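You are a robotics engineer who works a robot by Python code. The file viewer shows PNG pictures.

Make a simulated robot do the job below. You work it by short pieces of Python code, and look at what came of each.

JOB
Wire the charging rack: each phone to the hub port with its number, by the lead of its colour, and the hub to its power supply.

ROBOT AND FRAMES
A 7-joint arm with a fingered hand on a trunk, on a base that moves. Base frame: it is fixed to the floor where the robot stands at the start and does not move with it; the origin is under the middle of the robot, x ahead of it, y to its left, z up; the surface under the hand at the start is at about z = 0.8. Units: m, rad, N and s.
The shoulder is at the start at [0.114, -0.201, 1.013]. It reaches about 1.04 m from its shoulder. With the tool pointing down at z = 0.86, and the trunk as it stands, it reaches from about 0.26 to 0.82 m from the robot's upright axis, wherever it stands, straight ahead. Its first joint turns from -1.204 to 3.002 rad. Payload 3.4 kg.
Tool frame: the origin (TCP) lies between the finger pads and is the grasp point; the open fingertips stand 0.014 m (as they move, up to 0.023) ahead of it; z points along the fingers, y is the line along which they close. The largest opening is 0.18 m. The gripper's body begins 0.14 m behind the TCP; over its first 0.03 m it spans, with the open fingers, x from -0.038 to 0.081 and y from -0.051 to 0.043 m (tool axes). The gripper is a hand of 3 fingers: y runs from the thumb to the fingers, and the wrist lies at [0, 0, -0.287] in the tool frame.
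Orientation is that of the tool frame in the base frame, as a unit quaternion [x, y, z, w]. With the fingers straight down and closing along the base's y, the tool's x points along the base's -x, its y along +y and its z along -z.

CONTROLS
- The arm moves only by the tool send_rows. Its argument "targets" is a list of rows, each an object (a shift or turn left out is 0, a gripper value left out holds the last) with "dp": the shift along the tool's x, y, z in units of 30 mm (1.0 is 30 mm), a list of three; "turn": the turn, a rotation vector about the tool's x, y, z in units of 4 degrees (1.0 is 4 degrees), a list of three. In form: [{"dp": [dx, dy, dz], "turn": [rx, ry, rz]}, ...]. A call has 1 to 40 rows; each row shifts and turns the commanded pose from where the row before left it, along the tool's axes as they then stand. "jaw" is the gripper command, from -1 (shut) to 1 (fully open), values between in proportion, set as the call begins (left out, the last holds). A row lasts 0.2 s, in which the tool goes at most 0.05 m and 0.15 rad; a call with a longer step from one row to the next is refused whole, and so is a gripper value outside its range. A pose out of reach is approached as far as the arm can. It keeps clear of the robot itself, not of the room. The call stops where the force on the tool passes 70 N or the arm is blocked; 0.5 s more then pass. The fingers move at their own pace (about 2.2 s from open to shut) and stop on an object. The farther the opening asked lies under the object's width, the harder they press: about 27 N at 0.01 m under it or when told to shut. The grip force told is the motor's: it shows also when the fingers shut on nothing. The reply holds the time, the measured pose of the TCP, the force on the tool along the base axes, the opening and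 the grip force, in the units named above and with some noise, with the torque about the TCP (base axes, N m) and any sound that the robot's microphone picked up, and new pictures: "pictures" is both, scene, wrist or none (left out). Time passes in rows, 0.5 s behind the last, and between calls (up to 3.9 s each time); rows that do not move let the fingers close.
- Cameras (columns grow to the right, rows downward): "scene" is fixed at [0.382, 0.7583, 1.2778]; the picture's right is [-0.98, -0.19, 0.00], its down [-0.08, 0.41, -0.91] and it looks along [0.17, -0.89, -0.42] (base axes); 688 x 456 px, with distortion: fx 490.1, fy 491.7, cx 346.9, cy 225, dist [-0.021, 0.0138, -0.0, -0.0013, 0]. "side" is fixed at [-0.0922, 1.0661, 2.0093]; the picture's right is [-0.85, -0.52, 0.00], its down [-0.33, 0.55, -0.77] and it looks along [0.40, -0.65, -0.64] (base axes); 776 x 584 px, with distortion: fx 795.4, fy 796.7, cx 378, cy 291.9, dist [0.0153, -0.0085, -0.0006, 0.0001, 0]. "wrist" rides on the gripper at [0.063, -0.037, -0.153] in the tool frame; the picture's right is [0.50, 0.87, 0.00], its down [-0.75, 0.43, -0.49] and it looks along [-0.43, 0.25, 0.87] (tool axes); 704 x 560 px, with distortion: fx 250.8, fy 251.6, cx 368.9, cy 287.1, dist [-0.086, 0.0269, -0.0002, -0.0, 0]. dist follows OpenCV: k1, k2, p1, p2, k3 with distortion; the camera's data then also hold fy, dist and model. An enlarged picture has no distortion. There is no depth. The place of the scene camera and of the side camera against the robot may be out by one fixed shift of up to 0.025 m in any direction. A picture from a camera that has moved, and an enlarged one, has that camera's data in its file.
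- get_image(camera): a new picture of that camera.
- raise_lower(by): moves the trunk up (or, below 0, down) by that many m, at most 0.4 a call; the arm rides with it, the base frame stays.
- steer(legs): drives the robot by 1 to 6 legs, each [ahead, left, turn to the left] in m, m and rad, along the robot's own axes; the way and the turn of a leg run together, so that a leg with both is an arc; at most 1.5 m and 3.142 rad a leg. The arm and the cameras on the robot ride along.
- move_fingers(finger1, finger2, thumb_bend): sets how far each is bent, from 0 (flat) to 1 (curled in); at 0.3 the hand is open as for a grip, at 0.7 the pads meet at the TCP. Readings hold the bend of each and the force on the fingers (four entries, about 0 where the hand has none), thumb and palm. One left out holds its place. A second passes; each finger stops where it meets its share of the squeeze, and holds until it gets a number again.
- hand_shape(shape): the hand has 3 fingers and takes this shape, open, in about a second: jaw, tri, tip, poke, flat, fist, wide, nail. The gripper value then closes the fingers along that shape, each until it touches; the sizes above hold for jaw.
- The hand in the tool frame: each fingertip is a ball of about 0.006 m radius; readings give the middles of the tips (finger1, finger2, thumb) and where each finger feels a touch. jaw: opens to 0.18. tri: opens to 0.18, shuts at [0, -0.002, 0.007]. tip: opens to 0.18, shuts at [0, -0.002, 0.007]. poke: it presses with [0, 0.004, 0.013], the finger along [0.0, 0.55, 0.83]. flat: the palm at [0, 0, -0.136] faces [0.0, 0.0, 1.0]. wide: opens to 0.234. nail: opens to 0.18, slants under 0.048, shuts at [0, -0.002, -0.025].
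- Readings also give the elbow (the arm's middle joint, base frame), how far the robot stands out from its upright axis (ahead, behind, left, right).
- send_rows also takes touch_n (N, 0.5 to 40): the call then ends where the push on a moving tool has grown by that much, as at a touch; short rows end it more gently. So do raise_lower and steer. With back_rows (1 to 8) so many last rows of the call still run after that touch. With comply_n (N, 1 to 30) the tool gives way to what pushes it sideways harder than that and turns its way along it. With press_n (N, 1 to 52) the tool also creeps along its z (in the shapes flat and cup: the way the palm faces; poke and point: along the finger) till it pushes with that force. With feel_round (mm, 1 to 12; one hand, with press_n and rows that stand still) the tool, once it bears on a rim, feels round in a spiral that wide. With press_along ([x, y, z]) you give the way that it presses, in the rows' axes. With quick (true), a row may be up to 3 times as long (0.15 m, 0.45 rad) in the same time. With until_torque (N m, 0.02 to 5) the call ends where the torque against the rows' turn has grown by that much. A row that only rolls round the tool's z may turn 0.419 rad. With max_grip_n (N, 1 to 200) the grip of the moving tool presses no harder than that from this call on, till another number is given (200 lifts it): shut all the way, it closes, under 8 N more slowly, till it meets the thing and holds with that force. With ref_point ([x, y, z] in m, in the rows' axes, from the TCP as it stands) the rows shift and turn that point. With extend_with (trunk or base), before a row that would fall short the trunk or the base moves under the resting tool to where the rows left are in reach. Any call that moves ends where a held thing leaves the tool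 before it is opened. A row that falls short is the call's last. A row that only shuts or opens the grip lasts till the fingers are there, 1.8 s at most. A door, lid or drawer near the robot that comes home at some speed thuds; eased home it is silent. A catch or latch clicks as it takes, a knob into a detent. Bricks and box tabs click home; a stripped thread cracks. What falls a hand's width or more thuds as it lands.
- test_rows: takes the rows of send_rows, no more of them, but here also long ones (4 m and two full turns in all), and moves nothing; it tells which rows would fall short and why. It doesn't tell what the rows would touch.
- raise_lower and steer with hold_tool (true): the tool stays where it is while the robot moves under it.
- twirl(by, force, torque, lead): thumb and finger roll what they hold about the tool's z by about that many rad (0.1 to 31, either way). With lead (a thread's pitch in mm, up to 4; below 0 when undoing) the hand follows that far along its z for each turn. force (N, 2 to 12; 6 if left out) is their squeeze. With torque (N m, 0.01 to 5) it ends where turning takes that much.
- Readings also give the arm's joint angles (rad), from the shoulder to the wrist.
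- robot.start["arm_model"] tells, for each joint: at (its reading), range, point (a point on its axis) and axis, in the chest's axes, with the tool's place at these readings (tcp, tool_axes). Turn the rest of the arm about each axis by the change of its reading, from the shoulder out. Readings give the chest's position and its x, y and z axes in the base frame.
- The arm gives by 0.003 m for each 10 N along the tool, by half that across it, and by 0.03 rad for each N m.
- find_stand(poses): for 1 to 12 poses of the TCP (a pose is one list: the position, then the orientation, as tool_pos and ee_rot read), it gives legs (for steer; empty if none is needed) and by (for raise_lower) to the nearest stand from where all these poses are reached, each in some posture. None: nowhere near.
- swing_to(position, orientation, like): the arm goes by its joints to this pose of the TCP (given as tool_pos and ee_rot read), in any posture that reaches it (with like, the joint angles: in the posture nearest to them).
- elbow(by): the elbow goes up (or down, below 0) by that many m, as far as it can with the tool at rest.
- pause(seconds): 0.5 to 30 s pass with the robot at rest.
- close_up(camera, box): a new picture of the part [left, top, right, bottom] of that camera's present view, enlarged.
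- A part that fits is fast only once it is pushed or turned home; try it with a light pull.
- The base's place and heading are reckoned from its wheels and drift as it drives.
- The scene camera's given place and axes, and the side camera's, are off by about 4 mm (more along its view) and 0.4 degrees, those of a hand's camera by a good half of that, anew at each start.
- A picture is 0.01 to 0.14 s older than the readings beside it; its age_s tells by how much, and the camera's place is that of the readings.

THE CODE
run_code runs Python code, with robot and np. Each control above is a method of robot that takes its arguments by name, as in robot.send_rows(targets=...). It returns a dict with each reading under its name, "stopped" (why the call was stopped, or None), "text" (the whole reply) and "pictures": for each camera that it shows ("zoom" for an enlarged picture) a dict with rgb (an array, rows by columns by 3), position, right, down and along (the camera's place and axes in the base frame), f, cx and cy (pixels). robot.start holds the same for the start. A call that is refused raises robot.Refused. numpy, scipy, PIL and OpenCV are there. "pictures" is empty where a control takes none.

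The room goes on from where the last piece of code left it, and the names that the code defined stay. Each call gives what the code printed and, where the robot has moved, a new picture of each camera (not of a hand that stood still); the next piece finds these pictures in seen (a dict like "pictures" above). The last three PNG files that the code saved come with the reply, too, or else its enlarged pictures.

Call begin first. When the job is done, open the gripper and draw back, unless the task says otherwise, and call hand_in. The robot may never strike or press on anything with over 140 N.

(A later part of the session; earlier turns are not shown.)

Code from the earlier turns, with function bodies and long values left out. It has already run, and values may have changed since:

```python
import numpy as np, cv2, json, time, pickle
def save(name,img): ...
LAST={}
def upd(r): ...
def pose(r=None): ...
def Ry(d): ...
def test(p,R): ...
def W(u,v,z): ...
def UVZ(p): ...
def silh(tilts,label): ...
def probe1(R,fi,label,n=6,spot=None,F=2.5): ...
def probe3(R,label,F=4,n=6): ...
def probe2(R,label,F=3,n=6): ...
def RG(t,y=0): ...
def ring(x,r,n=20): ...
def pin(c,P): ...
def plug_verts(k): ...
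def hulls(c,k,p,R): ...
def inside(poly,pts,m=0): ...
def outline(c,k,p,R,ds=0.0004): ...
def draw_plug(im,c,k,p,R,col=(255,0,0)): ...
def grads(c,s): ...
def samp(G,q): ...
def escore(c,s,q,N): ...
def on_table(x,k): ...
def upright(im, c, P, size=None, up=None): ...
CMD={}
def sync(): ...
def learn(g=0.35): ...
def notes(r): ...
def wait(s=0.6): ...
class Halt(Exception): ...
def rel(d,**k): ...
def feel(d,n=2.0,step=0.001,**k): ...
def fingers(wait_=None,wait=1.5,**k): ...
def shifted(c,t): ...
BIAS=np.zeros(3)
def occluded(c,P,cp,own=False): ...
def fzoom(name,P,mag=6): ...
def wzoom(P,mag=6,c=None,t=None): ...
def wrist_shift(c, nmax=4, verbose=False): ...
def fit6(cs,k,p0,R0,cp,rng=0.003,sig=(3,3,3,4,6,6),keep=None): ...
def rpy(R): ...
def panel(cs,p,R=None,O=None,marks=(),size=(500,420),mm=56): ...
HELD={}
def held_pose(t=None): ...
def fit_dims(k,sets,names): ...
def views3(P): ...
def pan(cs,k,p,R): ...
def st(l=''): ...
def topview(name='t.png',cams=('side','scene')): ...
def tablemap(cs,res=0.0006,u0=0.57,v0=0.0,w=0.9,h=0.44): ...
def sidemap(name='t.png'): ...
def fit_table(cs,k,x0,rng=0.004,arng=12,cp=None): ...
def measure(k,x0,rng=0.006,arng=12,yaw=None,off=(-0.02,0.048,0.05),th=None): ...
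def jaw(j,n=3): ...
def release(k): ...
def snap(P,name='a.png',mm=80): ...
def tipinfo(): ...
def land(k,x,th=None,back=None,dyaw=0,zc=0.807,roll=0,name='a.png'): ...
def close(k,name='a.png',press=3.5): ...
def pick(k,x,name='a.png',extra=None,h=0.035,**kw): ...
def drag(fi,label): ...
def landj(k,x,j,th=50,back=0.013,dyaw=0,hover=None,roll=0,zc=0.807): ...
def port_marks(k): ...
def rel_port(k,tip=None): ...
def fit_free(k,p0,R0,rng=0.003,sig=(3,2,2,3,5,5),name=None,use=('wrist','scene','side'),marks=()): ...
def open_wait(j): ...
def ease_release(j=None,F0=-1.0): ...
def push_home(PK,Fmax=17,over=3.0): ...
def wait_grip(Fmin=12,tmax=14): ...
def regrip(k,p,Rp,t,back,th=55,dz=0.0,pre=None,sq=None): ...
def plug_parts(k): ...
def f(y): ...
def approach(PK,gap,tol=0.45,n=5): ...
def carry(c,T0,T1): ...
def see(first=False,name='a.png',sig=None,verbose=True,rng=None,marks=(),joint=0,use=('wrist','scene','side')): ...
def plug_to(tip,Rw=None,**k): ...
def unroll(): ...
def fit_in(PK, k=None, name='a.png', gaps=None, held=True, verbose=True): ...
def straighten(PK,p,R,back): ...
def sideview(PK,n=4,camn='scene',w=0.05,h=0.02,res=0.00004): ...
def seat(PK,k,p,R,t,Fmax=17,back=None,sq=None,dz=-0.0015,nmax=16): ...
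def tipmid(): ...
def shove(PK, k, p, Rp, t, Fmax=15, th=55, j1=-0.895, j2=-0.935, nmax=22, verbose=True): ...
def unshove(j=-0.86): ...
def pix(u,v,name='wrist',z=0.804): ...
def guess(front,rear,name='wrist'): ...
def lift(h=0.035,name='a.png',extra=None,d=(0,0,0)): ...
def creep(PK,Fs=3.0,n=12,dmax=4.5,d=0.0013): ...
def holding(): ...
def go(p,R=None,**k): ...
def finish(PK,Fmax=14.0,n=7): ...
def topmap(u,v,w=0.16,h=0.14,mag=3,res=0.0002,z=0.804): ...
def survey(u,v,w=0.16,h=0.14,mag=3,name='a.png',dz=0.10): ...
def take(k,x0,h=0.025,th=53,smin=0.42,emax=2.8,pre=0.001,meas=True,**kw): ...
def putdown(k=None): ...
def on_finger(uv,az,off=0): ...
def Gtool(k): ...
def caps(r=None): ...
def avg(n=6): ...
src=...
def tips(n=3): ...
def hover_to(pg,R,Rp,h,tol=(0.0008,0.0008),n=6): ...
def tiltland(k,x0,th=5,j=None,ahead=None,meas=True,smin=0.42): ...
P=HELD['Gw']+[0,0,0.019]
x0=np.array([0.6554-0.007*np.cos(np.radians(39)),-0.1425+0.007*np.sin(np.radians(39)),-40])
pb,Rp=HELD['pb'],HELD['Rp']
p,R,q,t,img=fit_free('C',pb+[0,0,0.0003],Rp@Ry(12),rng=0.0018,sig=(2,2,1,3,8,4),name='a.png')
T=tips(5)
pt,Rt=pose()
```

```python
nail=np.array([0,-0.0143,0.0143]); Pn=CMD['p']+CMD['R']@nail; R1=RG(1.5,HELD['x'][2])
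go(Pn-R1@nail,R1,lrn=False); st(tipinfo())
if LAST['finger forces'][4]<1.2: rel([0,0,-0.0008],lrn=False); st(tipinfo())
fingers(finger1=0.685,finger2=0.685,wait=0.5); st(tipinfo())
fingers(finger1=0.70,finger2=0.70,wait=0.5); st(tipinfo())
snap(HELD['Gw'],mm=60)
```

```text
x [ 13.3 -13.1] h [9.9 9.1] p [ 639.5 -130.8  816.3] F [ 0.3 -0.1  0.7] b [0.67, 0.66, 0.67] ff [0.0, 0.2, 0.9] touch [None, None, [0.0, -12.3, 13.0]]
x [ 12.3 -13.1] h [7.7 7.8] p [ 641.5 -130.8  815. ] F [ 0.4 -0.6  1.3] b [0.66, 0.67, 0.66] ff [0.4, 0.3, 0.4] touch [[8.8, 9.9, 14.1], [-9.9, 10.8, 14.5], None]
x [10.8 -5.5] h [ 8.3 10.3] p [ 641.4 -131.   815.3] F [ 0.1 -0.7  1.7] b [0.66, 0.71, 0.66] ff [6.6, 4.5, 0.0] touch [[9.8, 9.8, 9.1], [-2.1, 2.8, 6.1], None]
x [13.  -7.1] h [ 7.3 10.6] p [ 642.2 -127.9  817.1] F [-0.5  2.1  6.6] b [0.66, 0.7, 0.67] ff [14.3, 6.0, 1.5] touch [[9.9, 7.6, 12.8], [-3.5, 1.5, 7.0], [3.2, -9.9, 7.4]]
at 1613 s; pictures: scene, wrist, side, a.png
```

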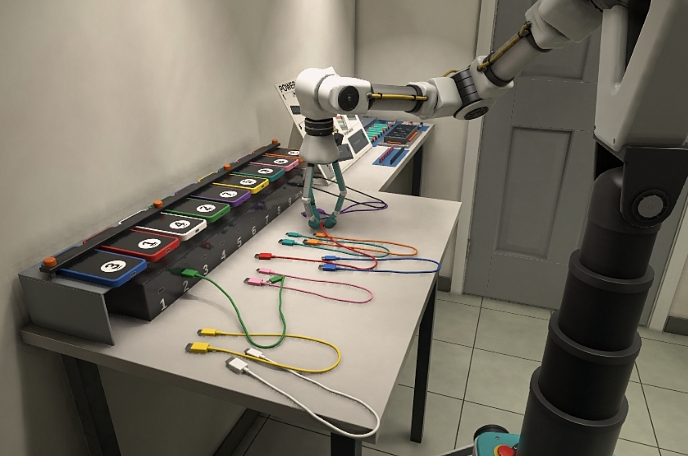

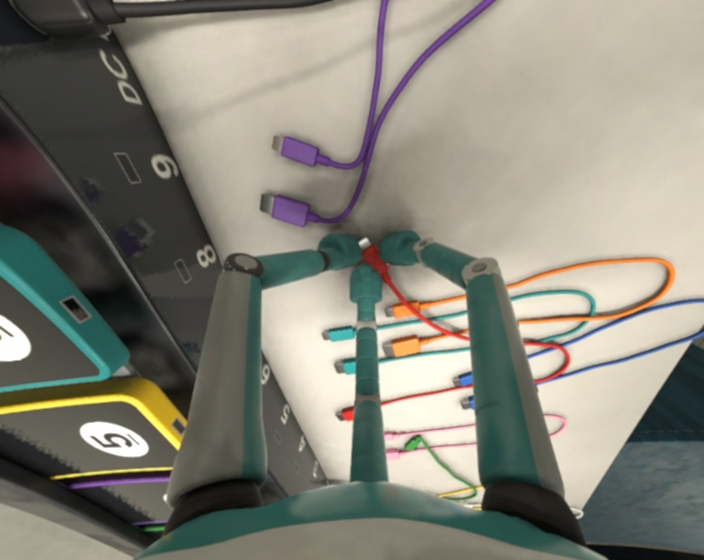

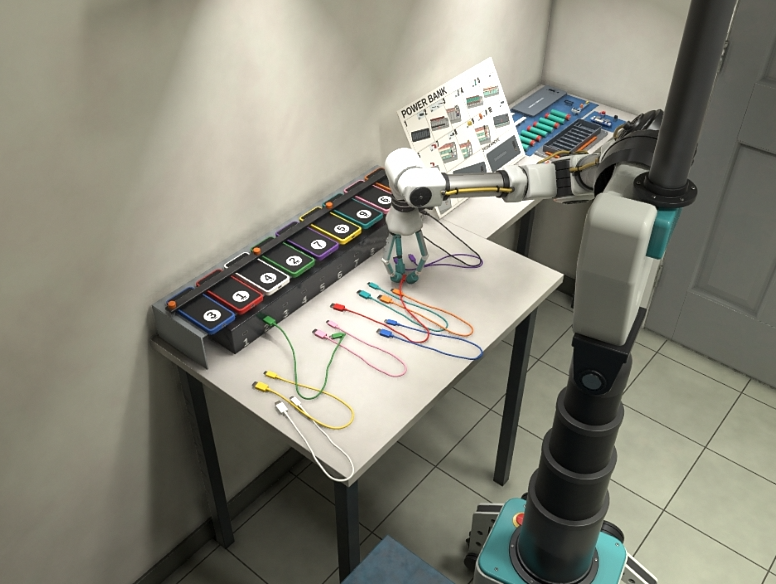

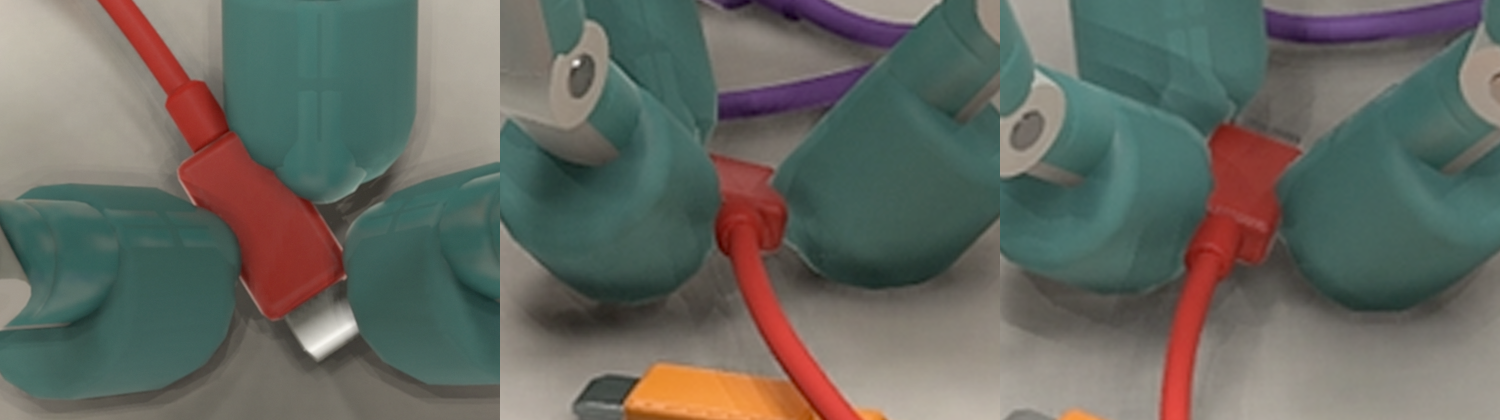

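```python
jaw(-0.76,4); wait(0.5); st(); HELD.clear(); sync()
rel([0,0,0.012],step=0.003,soft=True); rel([0,0,0.03],soft=True)
src='''
def locate(k,u,v,yaw,rng=0.012,arng=45,z=None):
    # coarse search for a plug lying flat, in the present view of the hand camera
    z=z or wzoom(W(u,v,0.803),4); x,s=fit_table([z],k,[u,v,yaw],rng,arng); print('locate',k,np.round(x*[1000,1000,1],1),round(s,2))
    return x,s
'''
exec(src); open('/workdir/lib32.py','w').write(src)
go(W(0.62,-0.07,0.88),RG(15,-20),w=0.8)
x,s=locate('C',0.645,-0.14,-55,0.009,24)
save('a.png',topmap(0.635,-0.135,0.12,0.10))
```

```text
p [ 641.7 -130.3  814.8] F [0.1 0.7 1.7] b [0.65, 0.65, 0.66] ff [0.0, 1.1, 0.1] touch [None, [-13.2, 11.4, 14.9], None]
locate C [ 646.8 -133.   -46.2] 0.64
at 1622 s; pictures: scene, wrist, side, a.png
```

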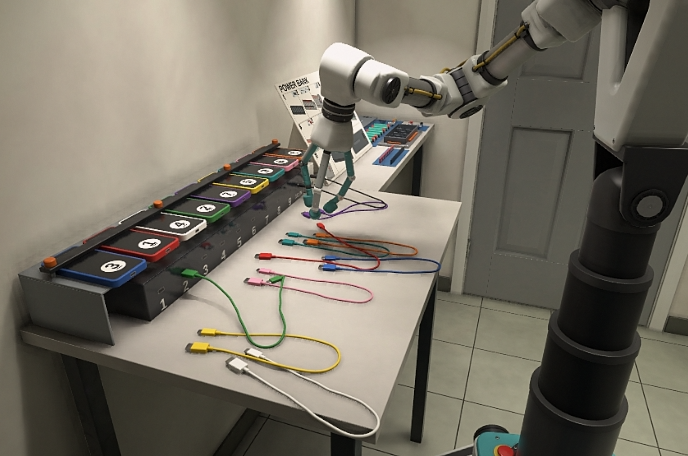

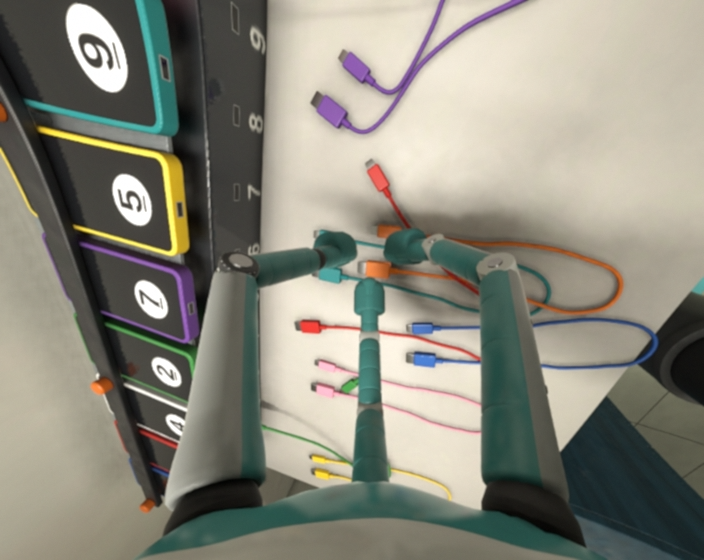

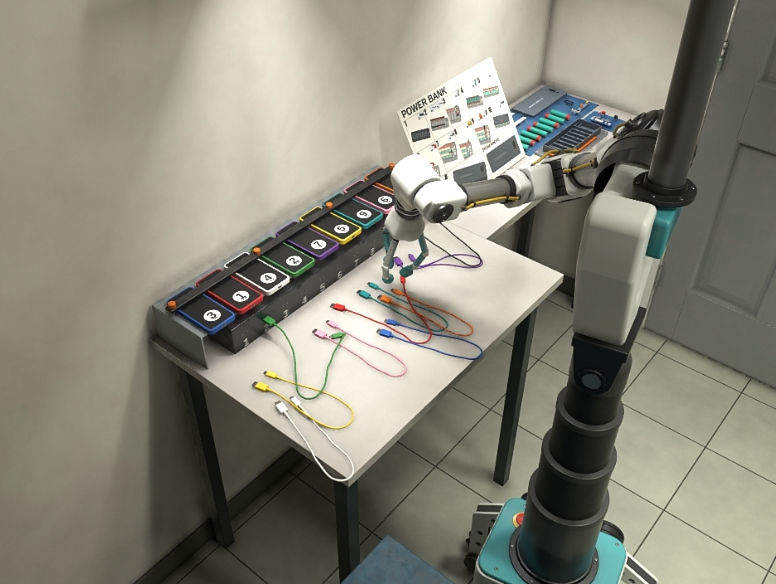

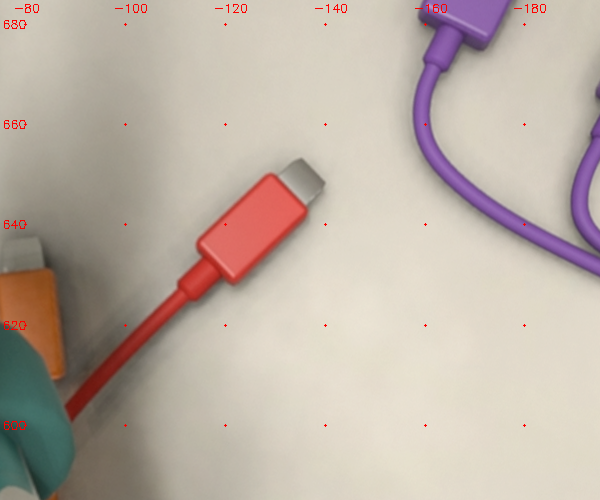

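```python
e=tiltland('C',x,th=3,j=-0.885,ahead=0.0049); print(LAST['fingertips'])
for i in range(5):
    t_=LAST.get('touch') or [None]*3
    if LAST['mean force'][2]>8.5 or any(c is not None and c[2]>0.0115 for c in t_[:2]): break
    rel([0,0,-0.001],lrn=False); st(tipinfo())
pb,Rp=HELD['pb'],HELD['Rp']
p,R,q,t,img=fit_free('C',pb+[0,0,0.0003],Rp@Ry(8),rng=0.0018,sig=(2,2,1,3,8,4),name='a.png'); print(np.round(UVZ(p)*1000,1),rpy(R),q,np.round(UVZ(t)*1000,1))
T=tips(4); pt,Rt=pose(); print(np.round(T*1000,1).tolist())
print('tips in plug frame',np.round((pt+t+T@Rt.T-p)@R*1000,1).tolist(),LAST['touch'])
```

```text
fit C [ 647.9 -132.9  -46.1] 0.6
  refit [-0.7 -0.6 -1.1] 0.58
  landed [1.3 0.2 1.5] x [ 10.7 -10.8] h [11.   9.4]
  touch p [ 643.7 -129.6  817.7] F [-0.3  0.1  0.4] b [0.68, 0.67, 0.68] ff [0.7, 1.0, 0.0] touch [[5.9, 5.7, 10.7], [-6.2, 6.1, 10.6], None]
[[0.0107, 0.0057, 0.0067], [-0.0108, 0.006, 0.0083], [-0.0003, -0.011, 0.0062]]
x [10.7 -9.5] h [10.4  9.4] p [ 643.6 -129.7  817.1] F [ 0.5 -0.3  2. ] b [0.68, 0.68, 0.68] ff [1.6, 1.4, 0.5] touch [[6.7, 6.0, 9.9], [-5.3, 6.1, 9.7], [0.7, -9.7, 13.0]]
x [ 9.8 -9.5] h [8.9 9.3] p [ 644.4 -130.1  817. ] F [0.5 0.1 3.4] b [0.68, 0.68, 0.68] ff [2.3, 2.3, 0.6] touch [[6.0, 5.2, 9.7], [-6.3, 5.8, 9.6], [0.0, -10.3, 12.5]]
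x [11.4 -9.5] h [9.1 8.2] p [ 643.8 -129.9  815.9] F [-0.9 -0.4  5.7] b [0.67, 0.68, 0.67] ff [3.3, 2.3, 1.8] touch [[6.5, 6.2, 8.9], [-6.2, 6.1, 9.0], [0.5, -10.0, 12.2]]
x [11.4 -9.5] h [9.4 8.5] p [ 643.8 -129.9  816.2] F [-0.  -0.7  6.3] b [0.67, 0.68, 0.68] ff [3.4, 2.5, 3.7] touch [[6.0, 5.6, 8.8], [-6.3, 6.0, 8.7], [-0.5, -10.3, 11.5]]
x [  9.1 -10.5] h [7.8 7.4] p [ 643.6 -130.6  814.7] F [-0.2 -0.4  7.1] b [0.68, 0.68, 0.67] ff [5.5, 3.1, 2.6] touch [[5.7, 6.9, 10.3], [-5.9, 5.8, 8.3], [0.3, -9.2, 11.3]]
[ 649.  -132.8  802.1] [ -1.1   0.6 -46.7] [(92, 0.57), (73, 0.57), (97, 0.58)] [0.3 0.6 0.2]
[[9.1, 5.5, 6.9], [-9.9, 6.0, 7.0], [-0.2, -11.7, 8.1]]
tips in plug frame [[-10.7, -10.8, 5.6], [-11.3, 8.3, 5.8], [6.5, -1.3, 5.6]] [[0.0063, 0.0061, 0.0084], [-0.0055, 0.0063, 0.0094], [0.0002, -0.0094, 0.0119]]
at 1647 s; pictures: scene, wrist, side, a.png
```

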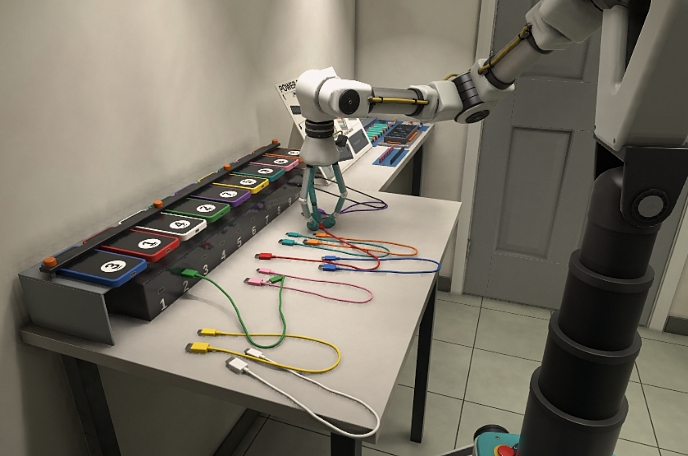

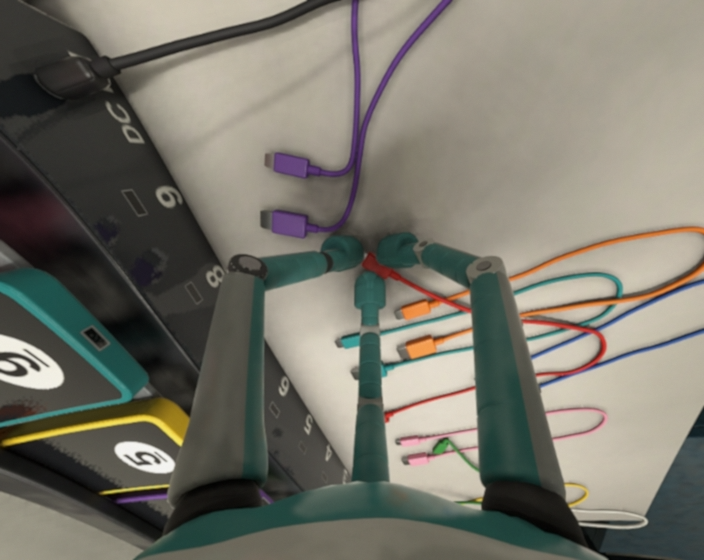

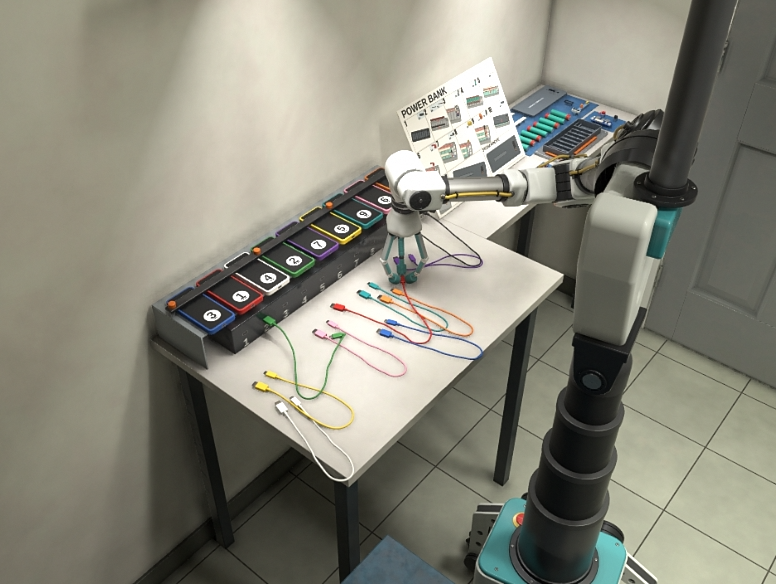

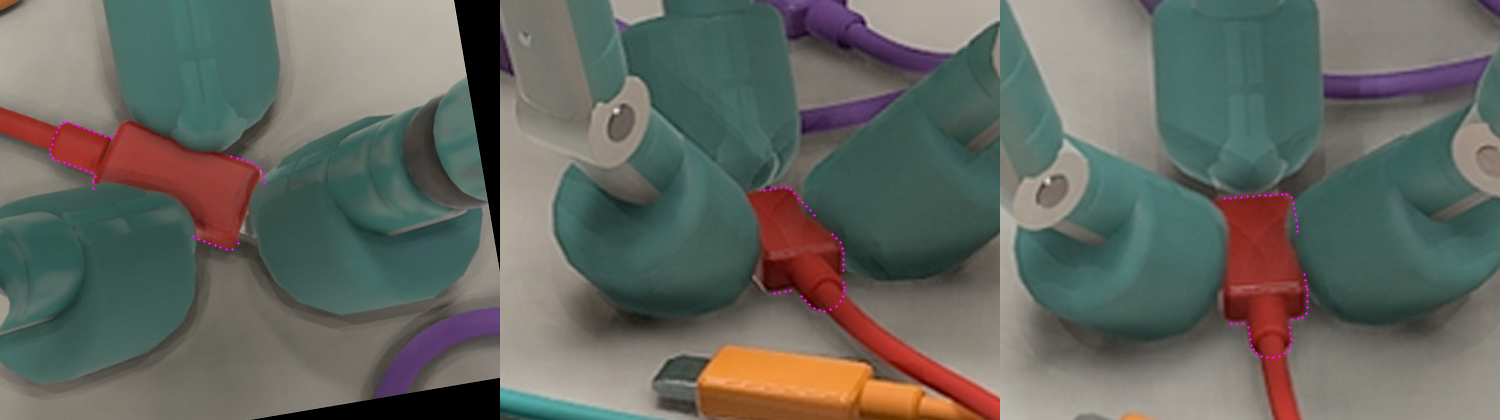

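```python
HELD.clear(); sync(); rel([0,0,0.003],lrn=False,soft=True); jaw(-0.80,3); rel([0,0,0.02],step=0.004,soft=True)
src='''
def tiltinfo(name='a.png'):
    pb,Rp=HELD['pb'],HELD['Rp']; k=HELD['k']
    p,R,q,t,img=fit_free(k,pb+[0,0,0.0003],Rp@Ry(7),rng=0.0018,sig=(2,2,1,3,8,4),name=name)
    T=tips(2); pt,Rt=pose(); L=(pt+t+T@Rt.T-p)@R*1000
    print('  tilt',rpy(R),[x[1] for x in q],'tips in plug frame',np.round(L,1).tolist())
    return p,R,t,L,img
'''
exec(src); open('/workdir/lib33.py','w').write(src)
e=tiltland('C',[0.648,-0.133,-46.5],th=2,j=-0.825,ahead=0.0043)
p,R,t,L,img=tiltinfo(); st()
```

```text
fit C [ 646.3 -129.6  -43.8] 0.59
  refit [ 0.1 -2.4 -1.1] 0.67
  landed [-0.2 -0.6  0.4] x [ 11.5 -12.4] h [9.7 9.5]
  touch p [ 638.4 -125.2  816.7] F [ 0.2 -0.3  1. ] b [0.67, 0.66, 0.66] ff [0.0, 0.1, 0.9] touch [None, None, [1.7, -11.7, 12.6]]
  tilt [  0.6   8.1 -41.3] [0.6, 0.58, 0.6] tips in plug frame [[-18.8, -12.2, 5.2], [-18.9, 11.8, 4.7], [2.4, -0.9, 9.6]]
 p [ 638.5 -125.3  816.8] F [0.2 0.1 1.2] b [0.67, 0.66, 0.67] ff [0.0, 0.1, 1.2] touch [None, None, [1.4, -12.5, 13.5]]
at 1670 s; pictures: scene, wrist, side, a.png
```

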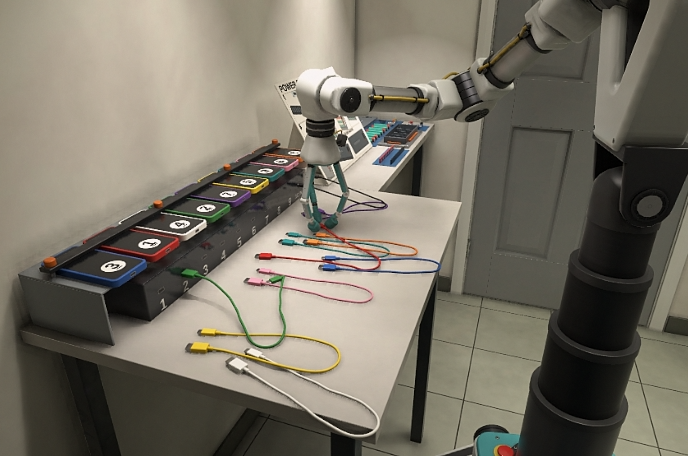

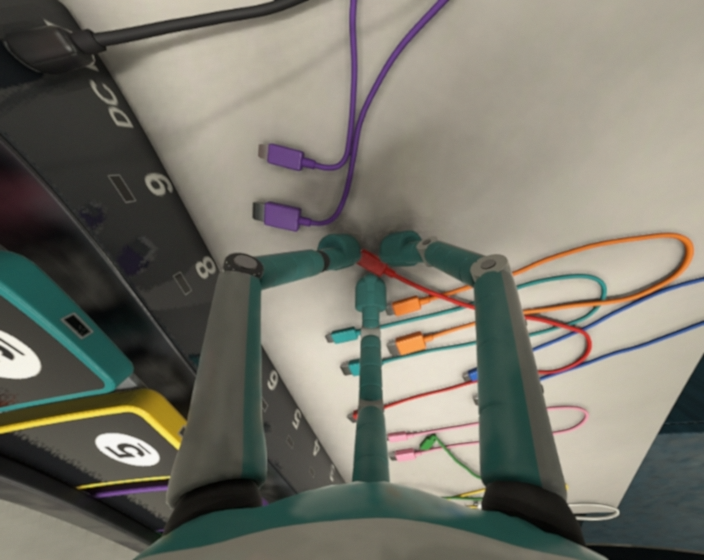

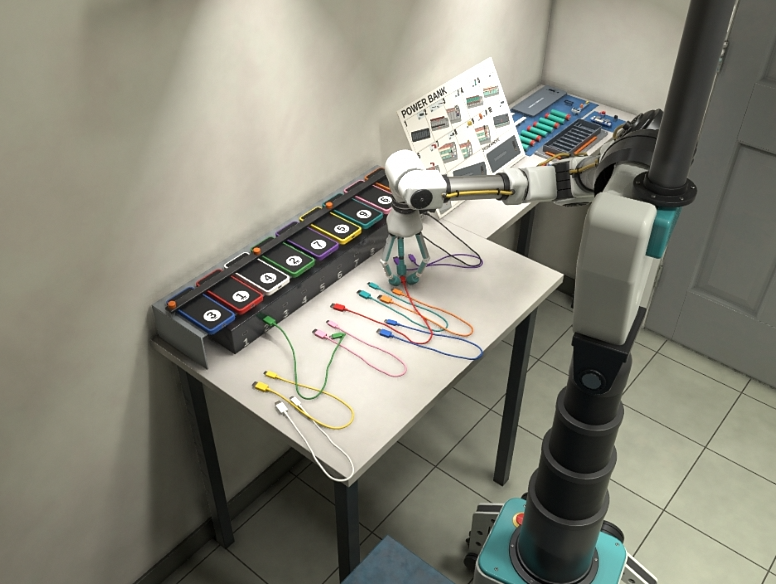

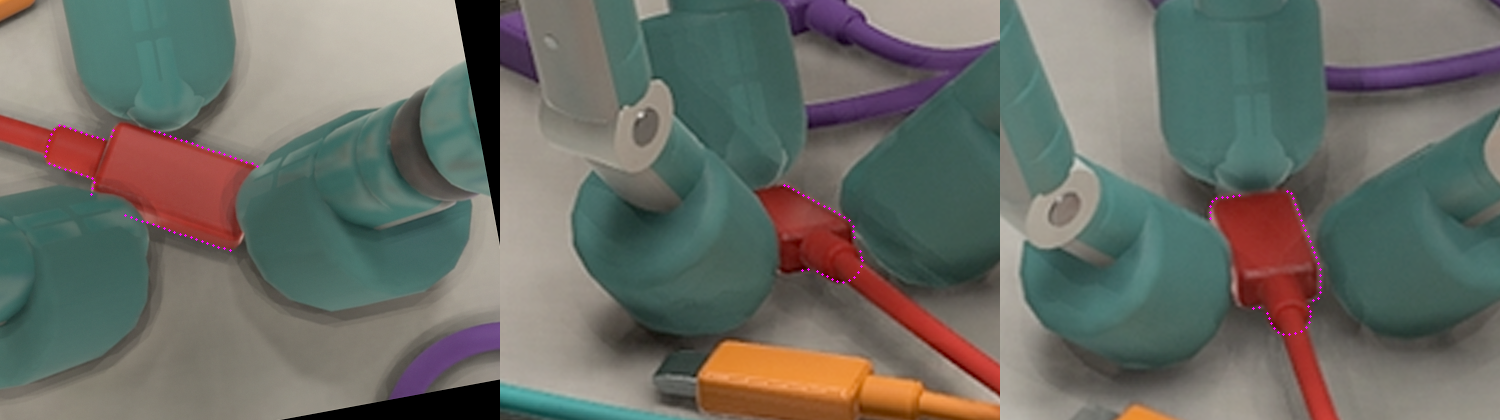

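```python
nail=np.array([0,-0.0143,0.0143]); Pn=CMD['p']+CMD['R']@nail; R1=RG(5,HELD['x'][2])
go(Pn-R1@nail+0.0005*HELD['Rp'][:,0]+[0,0,-0.0004],R1,lrn=False); st(tipinfo())
p,R,t,L,img=tiltinfo(); st(tipinfo()); print(UVZ(t)*1000)
```

```text
x [ 11.5 -12.4] h [9.8 9.8] p [ 637.4 -125.8  817.3] F [0.2 0.3 0.6] b [0.67, 0.66, 0.66] ff [0.1, 0.0, 0.2] touch []
  tilt [  0.    4.2 -40.7] [0.56, 0.58, 0.6] tips in plug frame [[-17.1, -13.8, 7.5], [-16.9, 10.1, 7.5], [5.1, -3.9, 11.1]]
x [ 11.5 -12.4] h [9.8 9.8] p [ 637.4 -125.9  817.3] F [-0.3 -0.2  0.4] b [0.67, 0.66, 0.66] ff [0.0, 0.2, 0.1] touch []
[ 0.9735 -0.4683  1.5498]
at 1672 s; pictures: scene, wrist, side, a.png
```

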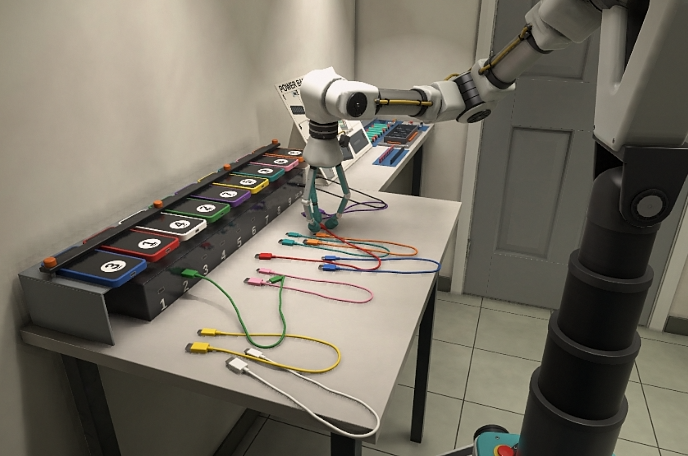

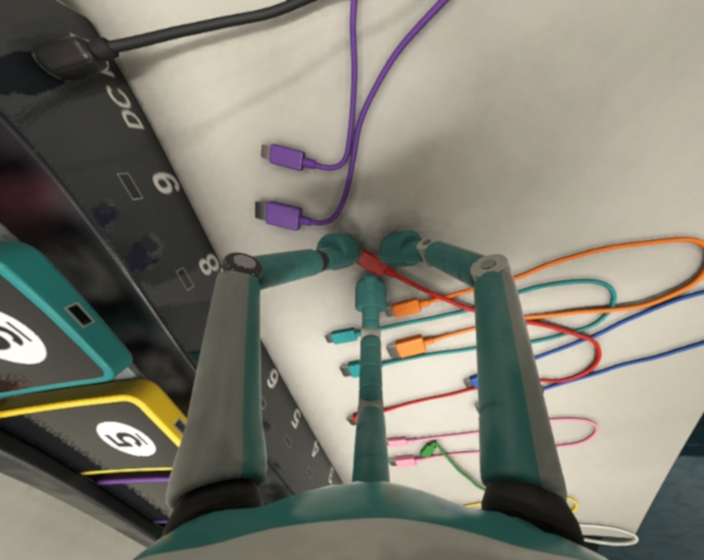

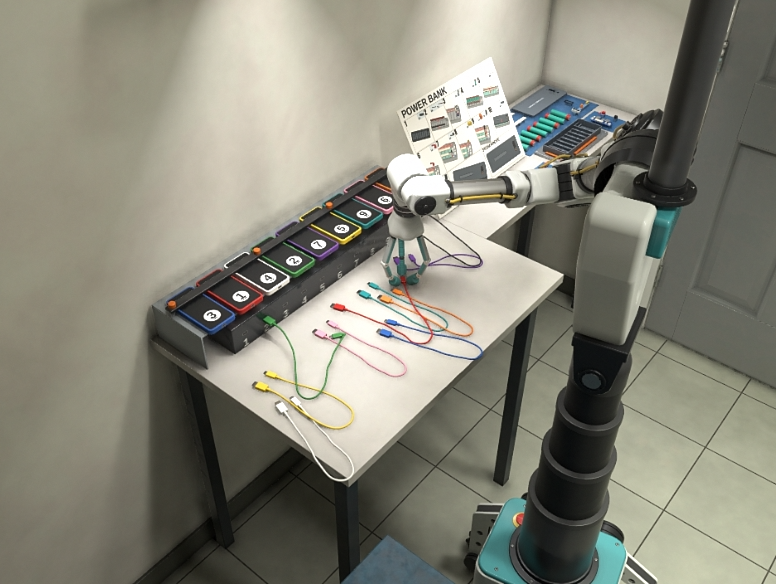

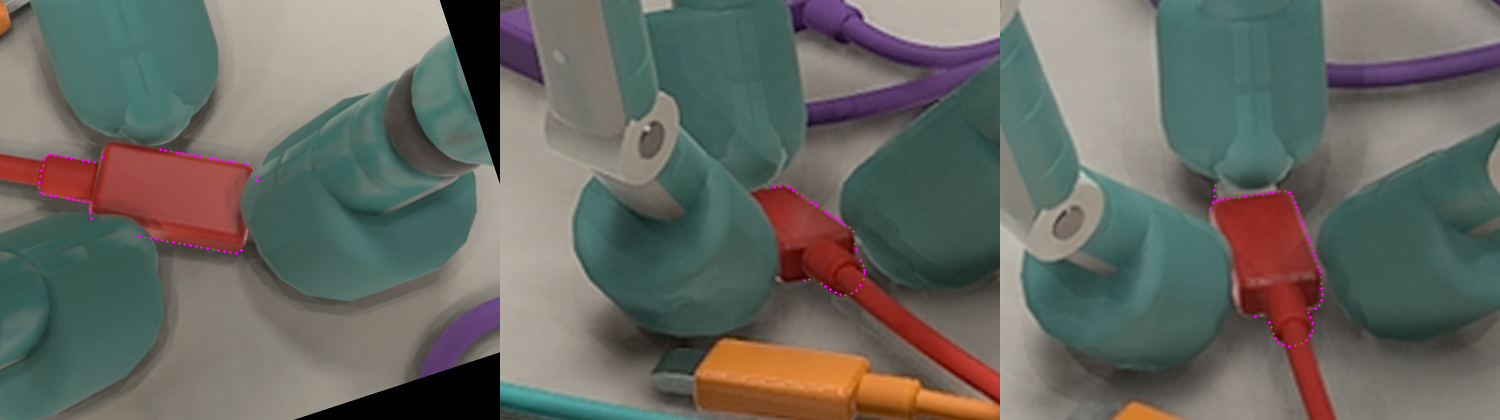

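```python
for i in range(4):
    rel([0,0,-0.0006],lrn=False); st(tipinfo())
    if LAST['finger forces'][4]>1.0 or max(LAST['finger forces'][:2])>0.4: break
p,R,t,L,img=tiltinfo(None); st(tipinfo())
if max(LAST['finger forces'][:2])<0.35 and rpy(R)[1]>7:
    fingers(finger1=0.69,finger2=0.69,wait=0.5); st('closed '+tipinfo()); wait(1.0); st('closed '+tipinfo())
P=HELD['Gw']; save('a.png',np.vstack([img,panel([wzoom(P),fzoom('scene',P),fzoom('side',P)],P,mm=60)]))
```

```text
x [ 11.5 -13.1] h [7.9 7. ] p [ 639.4 -125.1  815.4] F [ 0.3 -0.3  1.3] b [0.67, 0.66, 0.67] ff [0.0, 0.1, 0.9] touch [None, None, [-0.6, -12.3, 11.6]]
x [ 11.5 -12.2] h [7.6 8. ] p [ 639.2 -124.7  815.1] F [ 0.3 -1.   2.8] b [0.67, 0.67, 0.67] ff [0.6, 0.4, 2.0] touch [[9.1, 8.8, 12.9], [-9.8, 10.1, 15.2], [0.9, -11.8, 12.0]]
  tilt [  1.4   8.1 -41.4] [0.62, 0.58, 0.6] tips in plug frame [[-16.4, -11.4, 3.0], [-15.0, 12.3, 3.0], [4.2, -0.6, 7.4]]
x [ 11.5 -12.2] h [7.6 8. ] p [ 639.2 -124.7  815.1] F [ 0.6 -0.8  3. ] b [0.67, 0.67, 0.67] ff [2.2, 0.0, 1.7] touch [[9.6, 10.0, 14.3], None, [0.0, -12.2, 12.0]]
at 1675 s; pictures: scene, wrist, side, a.png
```

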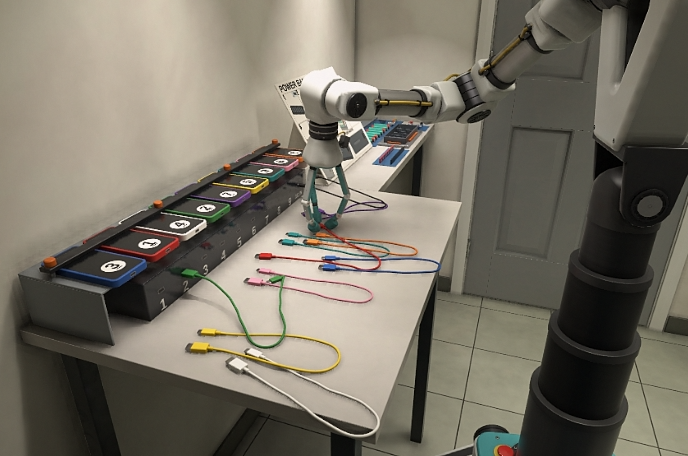

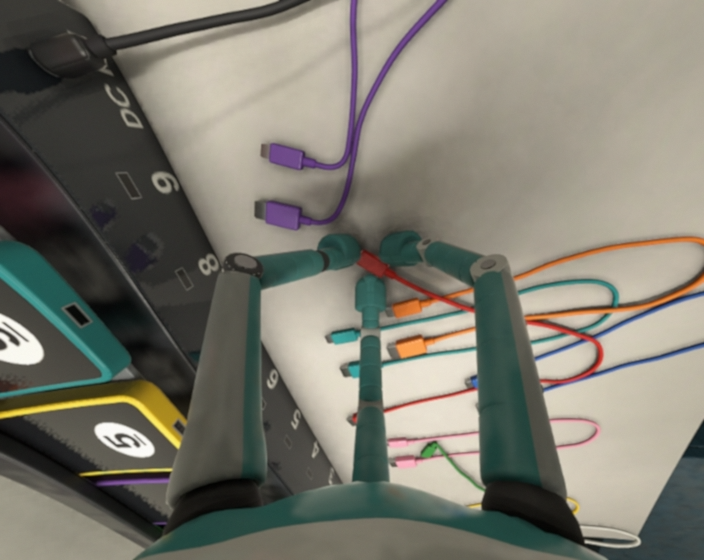

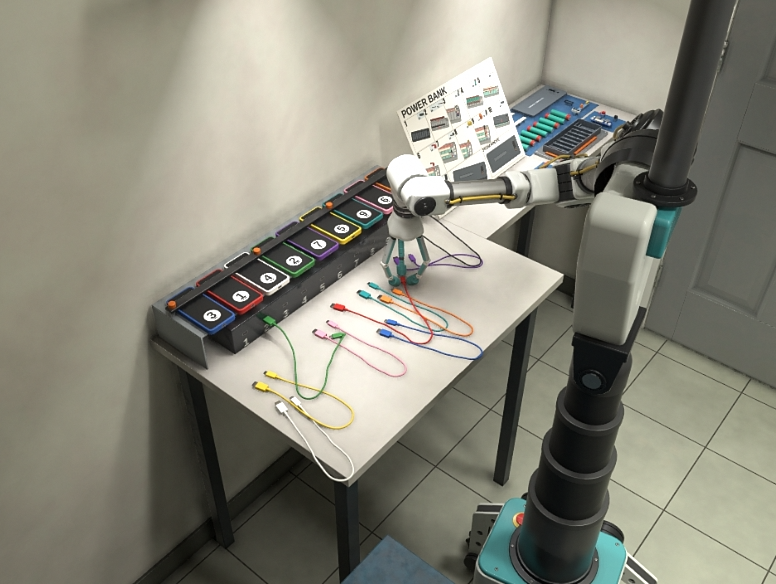

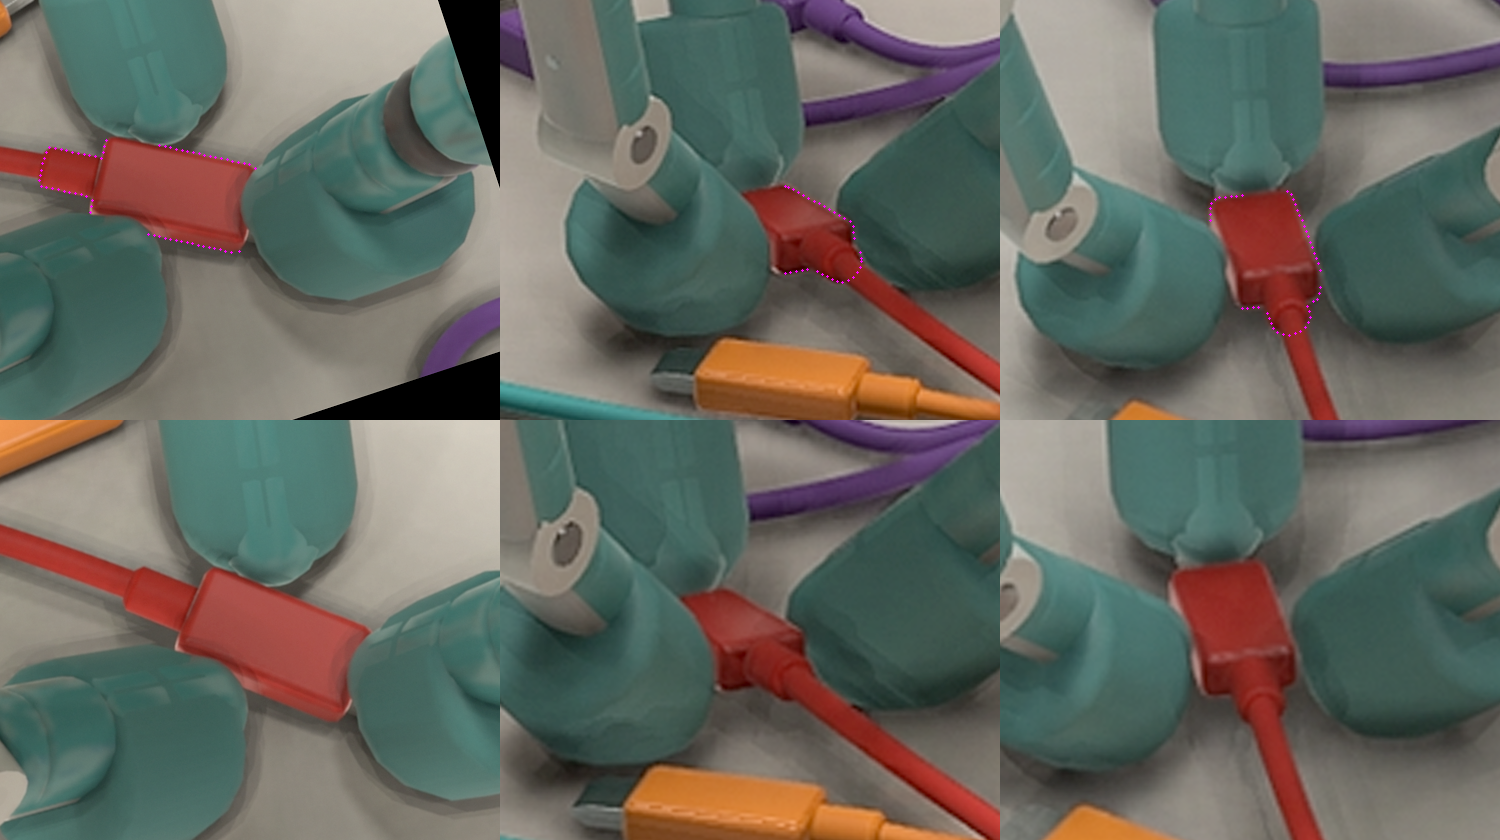

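```python
Pn=CMD['p']+CMD['R']@nail; R1=RG(2.5,HELD['x'][2])
go(Pn-R1@nail-0.0005*HELD['Rp'][:,0]+[0,0,-0.0003],R1,lrn=False); st(tipinfo())
for i in range(3):
    if LAST['finger forces'][4]>0.8 or max(LAST['finger forces'][:2])>0.4: break
    rel([0,0,-0.0005],lrn=False); st(tipinfo())
p,R,t,L,img=tiltinfo(None); st(tipinfo())
if max(LAST['finger forces'][:2])<0.35 and rpy(R)[1]>6.5:
    fingers(finger1=0.687,finger2=0.687,wait=0.5); st('closed '+tipinfo()); wait(1.0); st('closed '+tipinfo())
P=HELD['Gw']; save('a.png',np.vstack([img,panel([wzoom(P),fzoom('scene',P),fzoom('side',P)],P,mm=60)]))
```

```text
x [  9.6 -10.8] h [9.5 9.8] p [ 637.8 -125.1  816.9] F [-0.1 -0.3  1.9] b [0.68, 0.68, 0.67] ff [3.8, 3.9, 3.9] touch [[6.6, 4.8, 6.4], [-6.3, 4.7, 6.3], [0.2, -9.5, 10.4]]
  tilt [ -0.   18.1 -42.1] [0.54, 0.57, 0.53] tips in plug frame [[-16.8, -12.9, 2.2], [-16.3, 8.7, 2.3], [-0.3, -2.3, 9.4]]
x [ 10.6 -11.2] h [9.6 9.1] p [ 637.8 -125.2  816.4] F [0.  0.4 2.9] b [0.67, 0.67, 0.66] ff [1.1, 1.1, 2.1] touch [[6.0, 6.2, 7.2], [-5.8, 4.9, 6.8], [0.1, -10.0, 10.7]]
at 1678 s; pictures: scene, wrist, side, a.png
```

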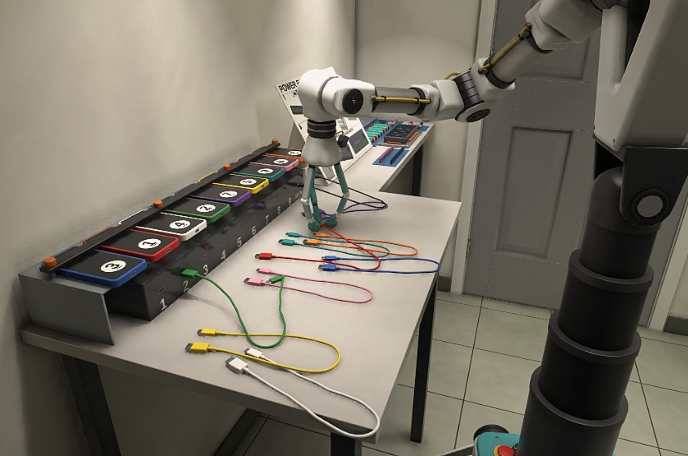

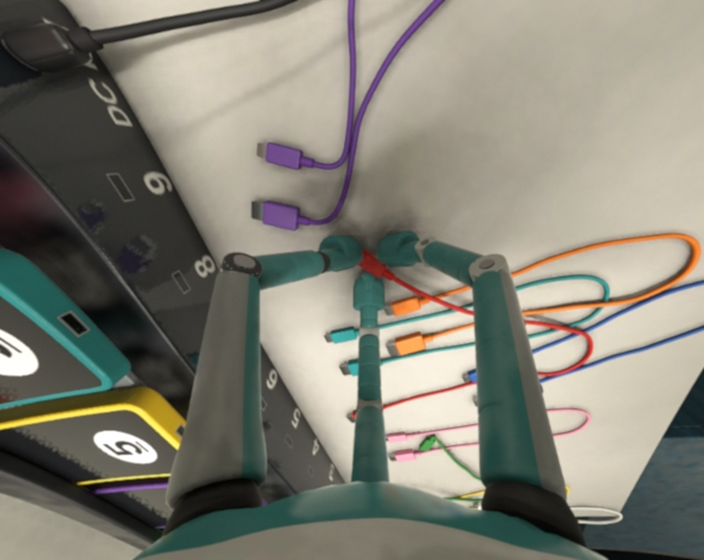

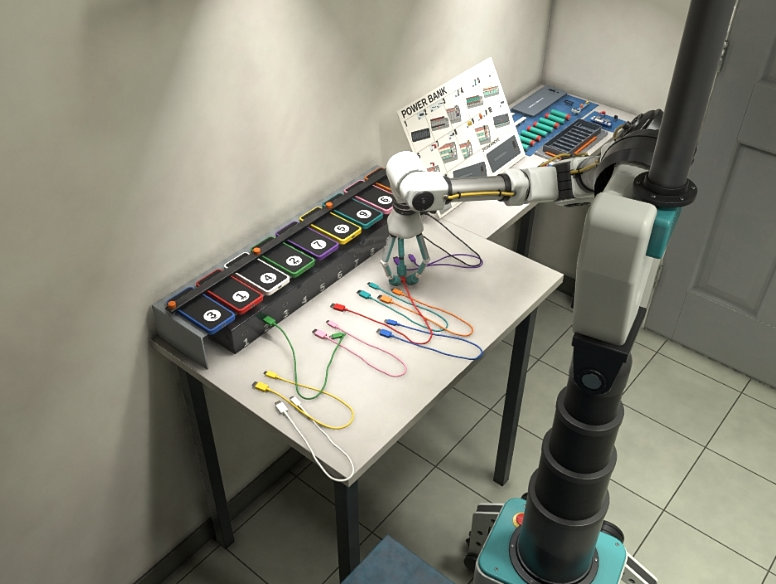

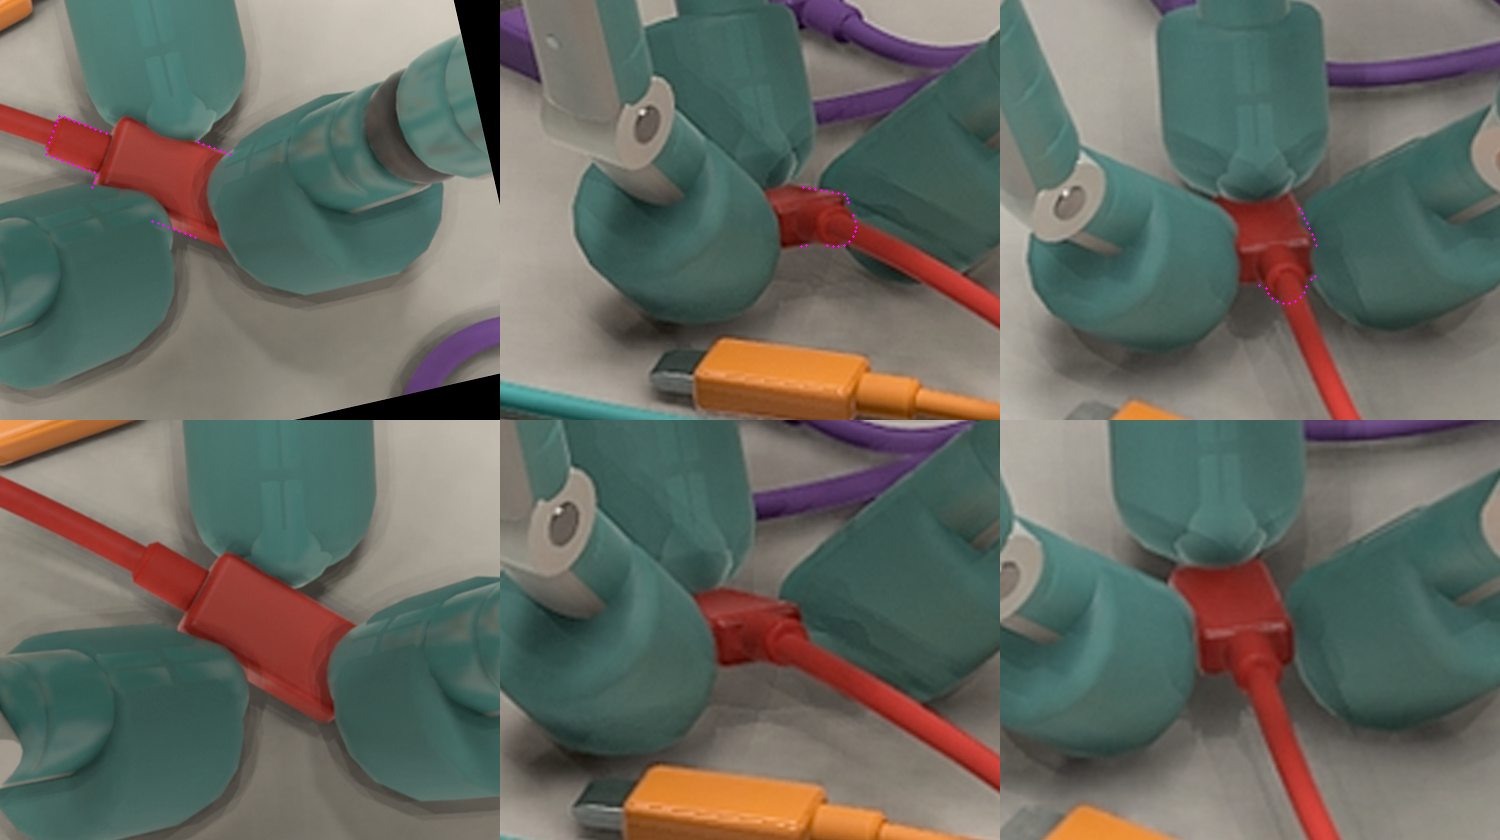

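```python
fingers(finger1=0.688,finger2=0.688,wait=0.5); st('closed '+tipinfo()); wait(1.0); st('closed '+tipinfo())
rel([0,0,0.006],step=0.002,lrn=False); st('up '+tipinfo())
fingers(thumb_bend=0.58,wait=0.5); st('thumb '+tipinfo())
rel([0,0,0.012],step=0.003); st('up '+tipinfo()); print(LAST['fingertips'])
P=HELD['Gw']+[0,0,0.018]; snap(P,mm=60)
```

```text
closed x [ 11.3 -11.2] h [9.4 8.7] p [ 637.8 -125.4  816.5] F [ 0.4 -0.5  3.3] b [0.67, 0.67, 0.66] ff [1.7, 1.6, 3.0] touch [[5.8, 6.1, 7.9], [-6.0, 5.9, 7.6], [0.7, -11.4, 11.2]]
closed x [  9. -10.] h [8.9 9. ] p [ 637.6 -126.4  815.4] F [ 0.6 -0.5  2.7] b [0.68, 0.68, 0.66] ff [3.8, 3.9, 2.9] touch [[6.8, 6.5, 7.1], [-5.3, 5.6, 6.4], [0.0, -10.0, 9.8]]
up x [ 10.9 -11.6] h [9.  8.6] p [ 639.4 -126.7  818.3] F [ 0.1 -0.4  0.2] b [0.67, 0.67, 0.66] ff [2.4, 2.5, 0.0] touch [[5.0, 5.8, 9.2], [-5.9, 5.8, 9.0], None]
thumb x [ 11.3 -10.4] h [11.  10.8] p [ 639.4 -126.6  818.3] F [-0. -0.  0.] b [0.67, 0.68, 0.57] ff [3.4, 3.4, 0.0] touch [[5.9, 5.7, 7.0], [-6.5, 5.2, 7.9], None]
up x [ 11.3 -10.4] h [24.8 24.6] p [ 637.6 -124.8  832.1] F [ 0.3  0.2 -0.1] b [0.67, 0.68, 0.57] ff [3.4, 3.3, 0.0] touch [[5.5, 5.9, 6.8], [-6.2, 5.1, 7.8], None]
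[[0.0113, 0.0054, 0.0073], [-0.0104, 0.0054, 0.0077], [0.0001, -0.0362, 0.0079]]
at 1686 s; pictures: scene, wrist, side, a.png
```

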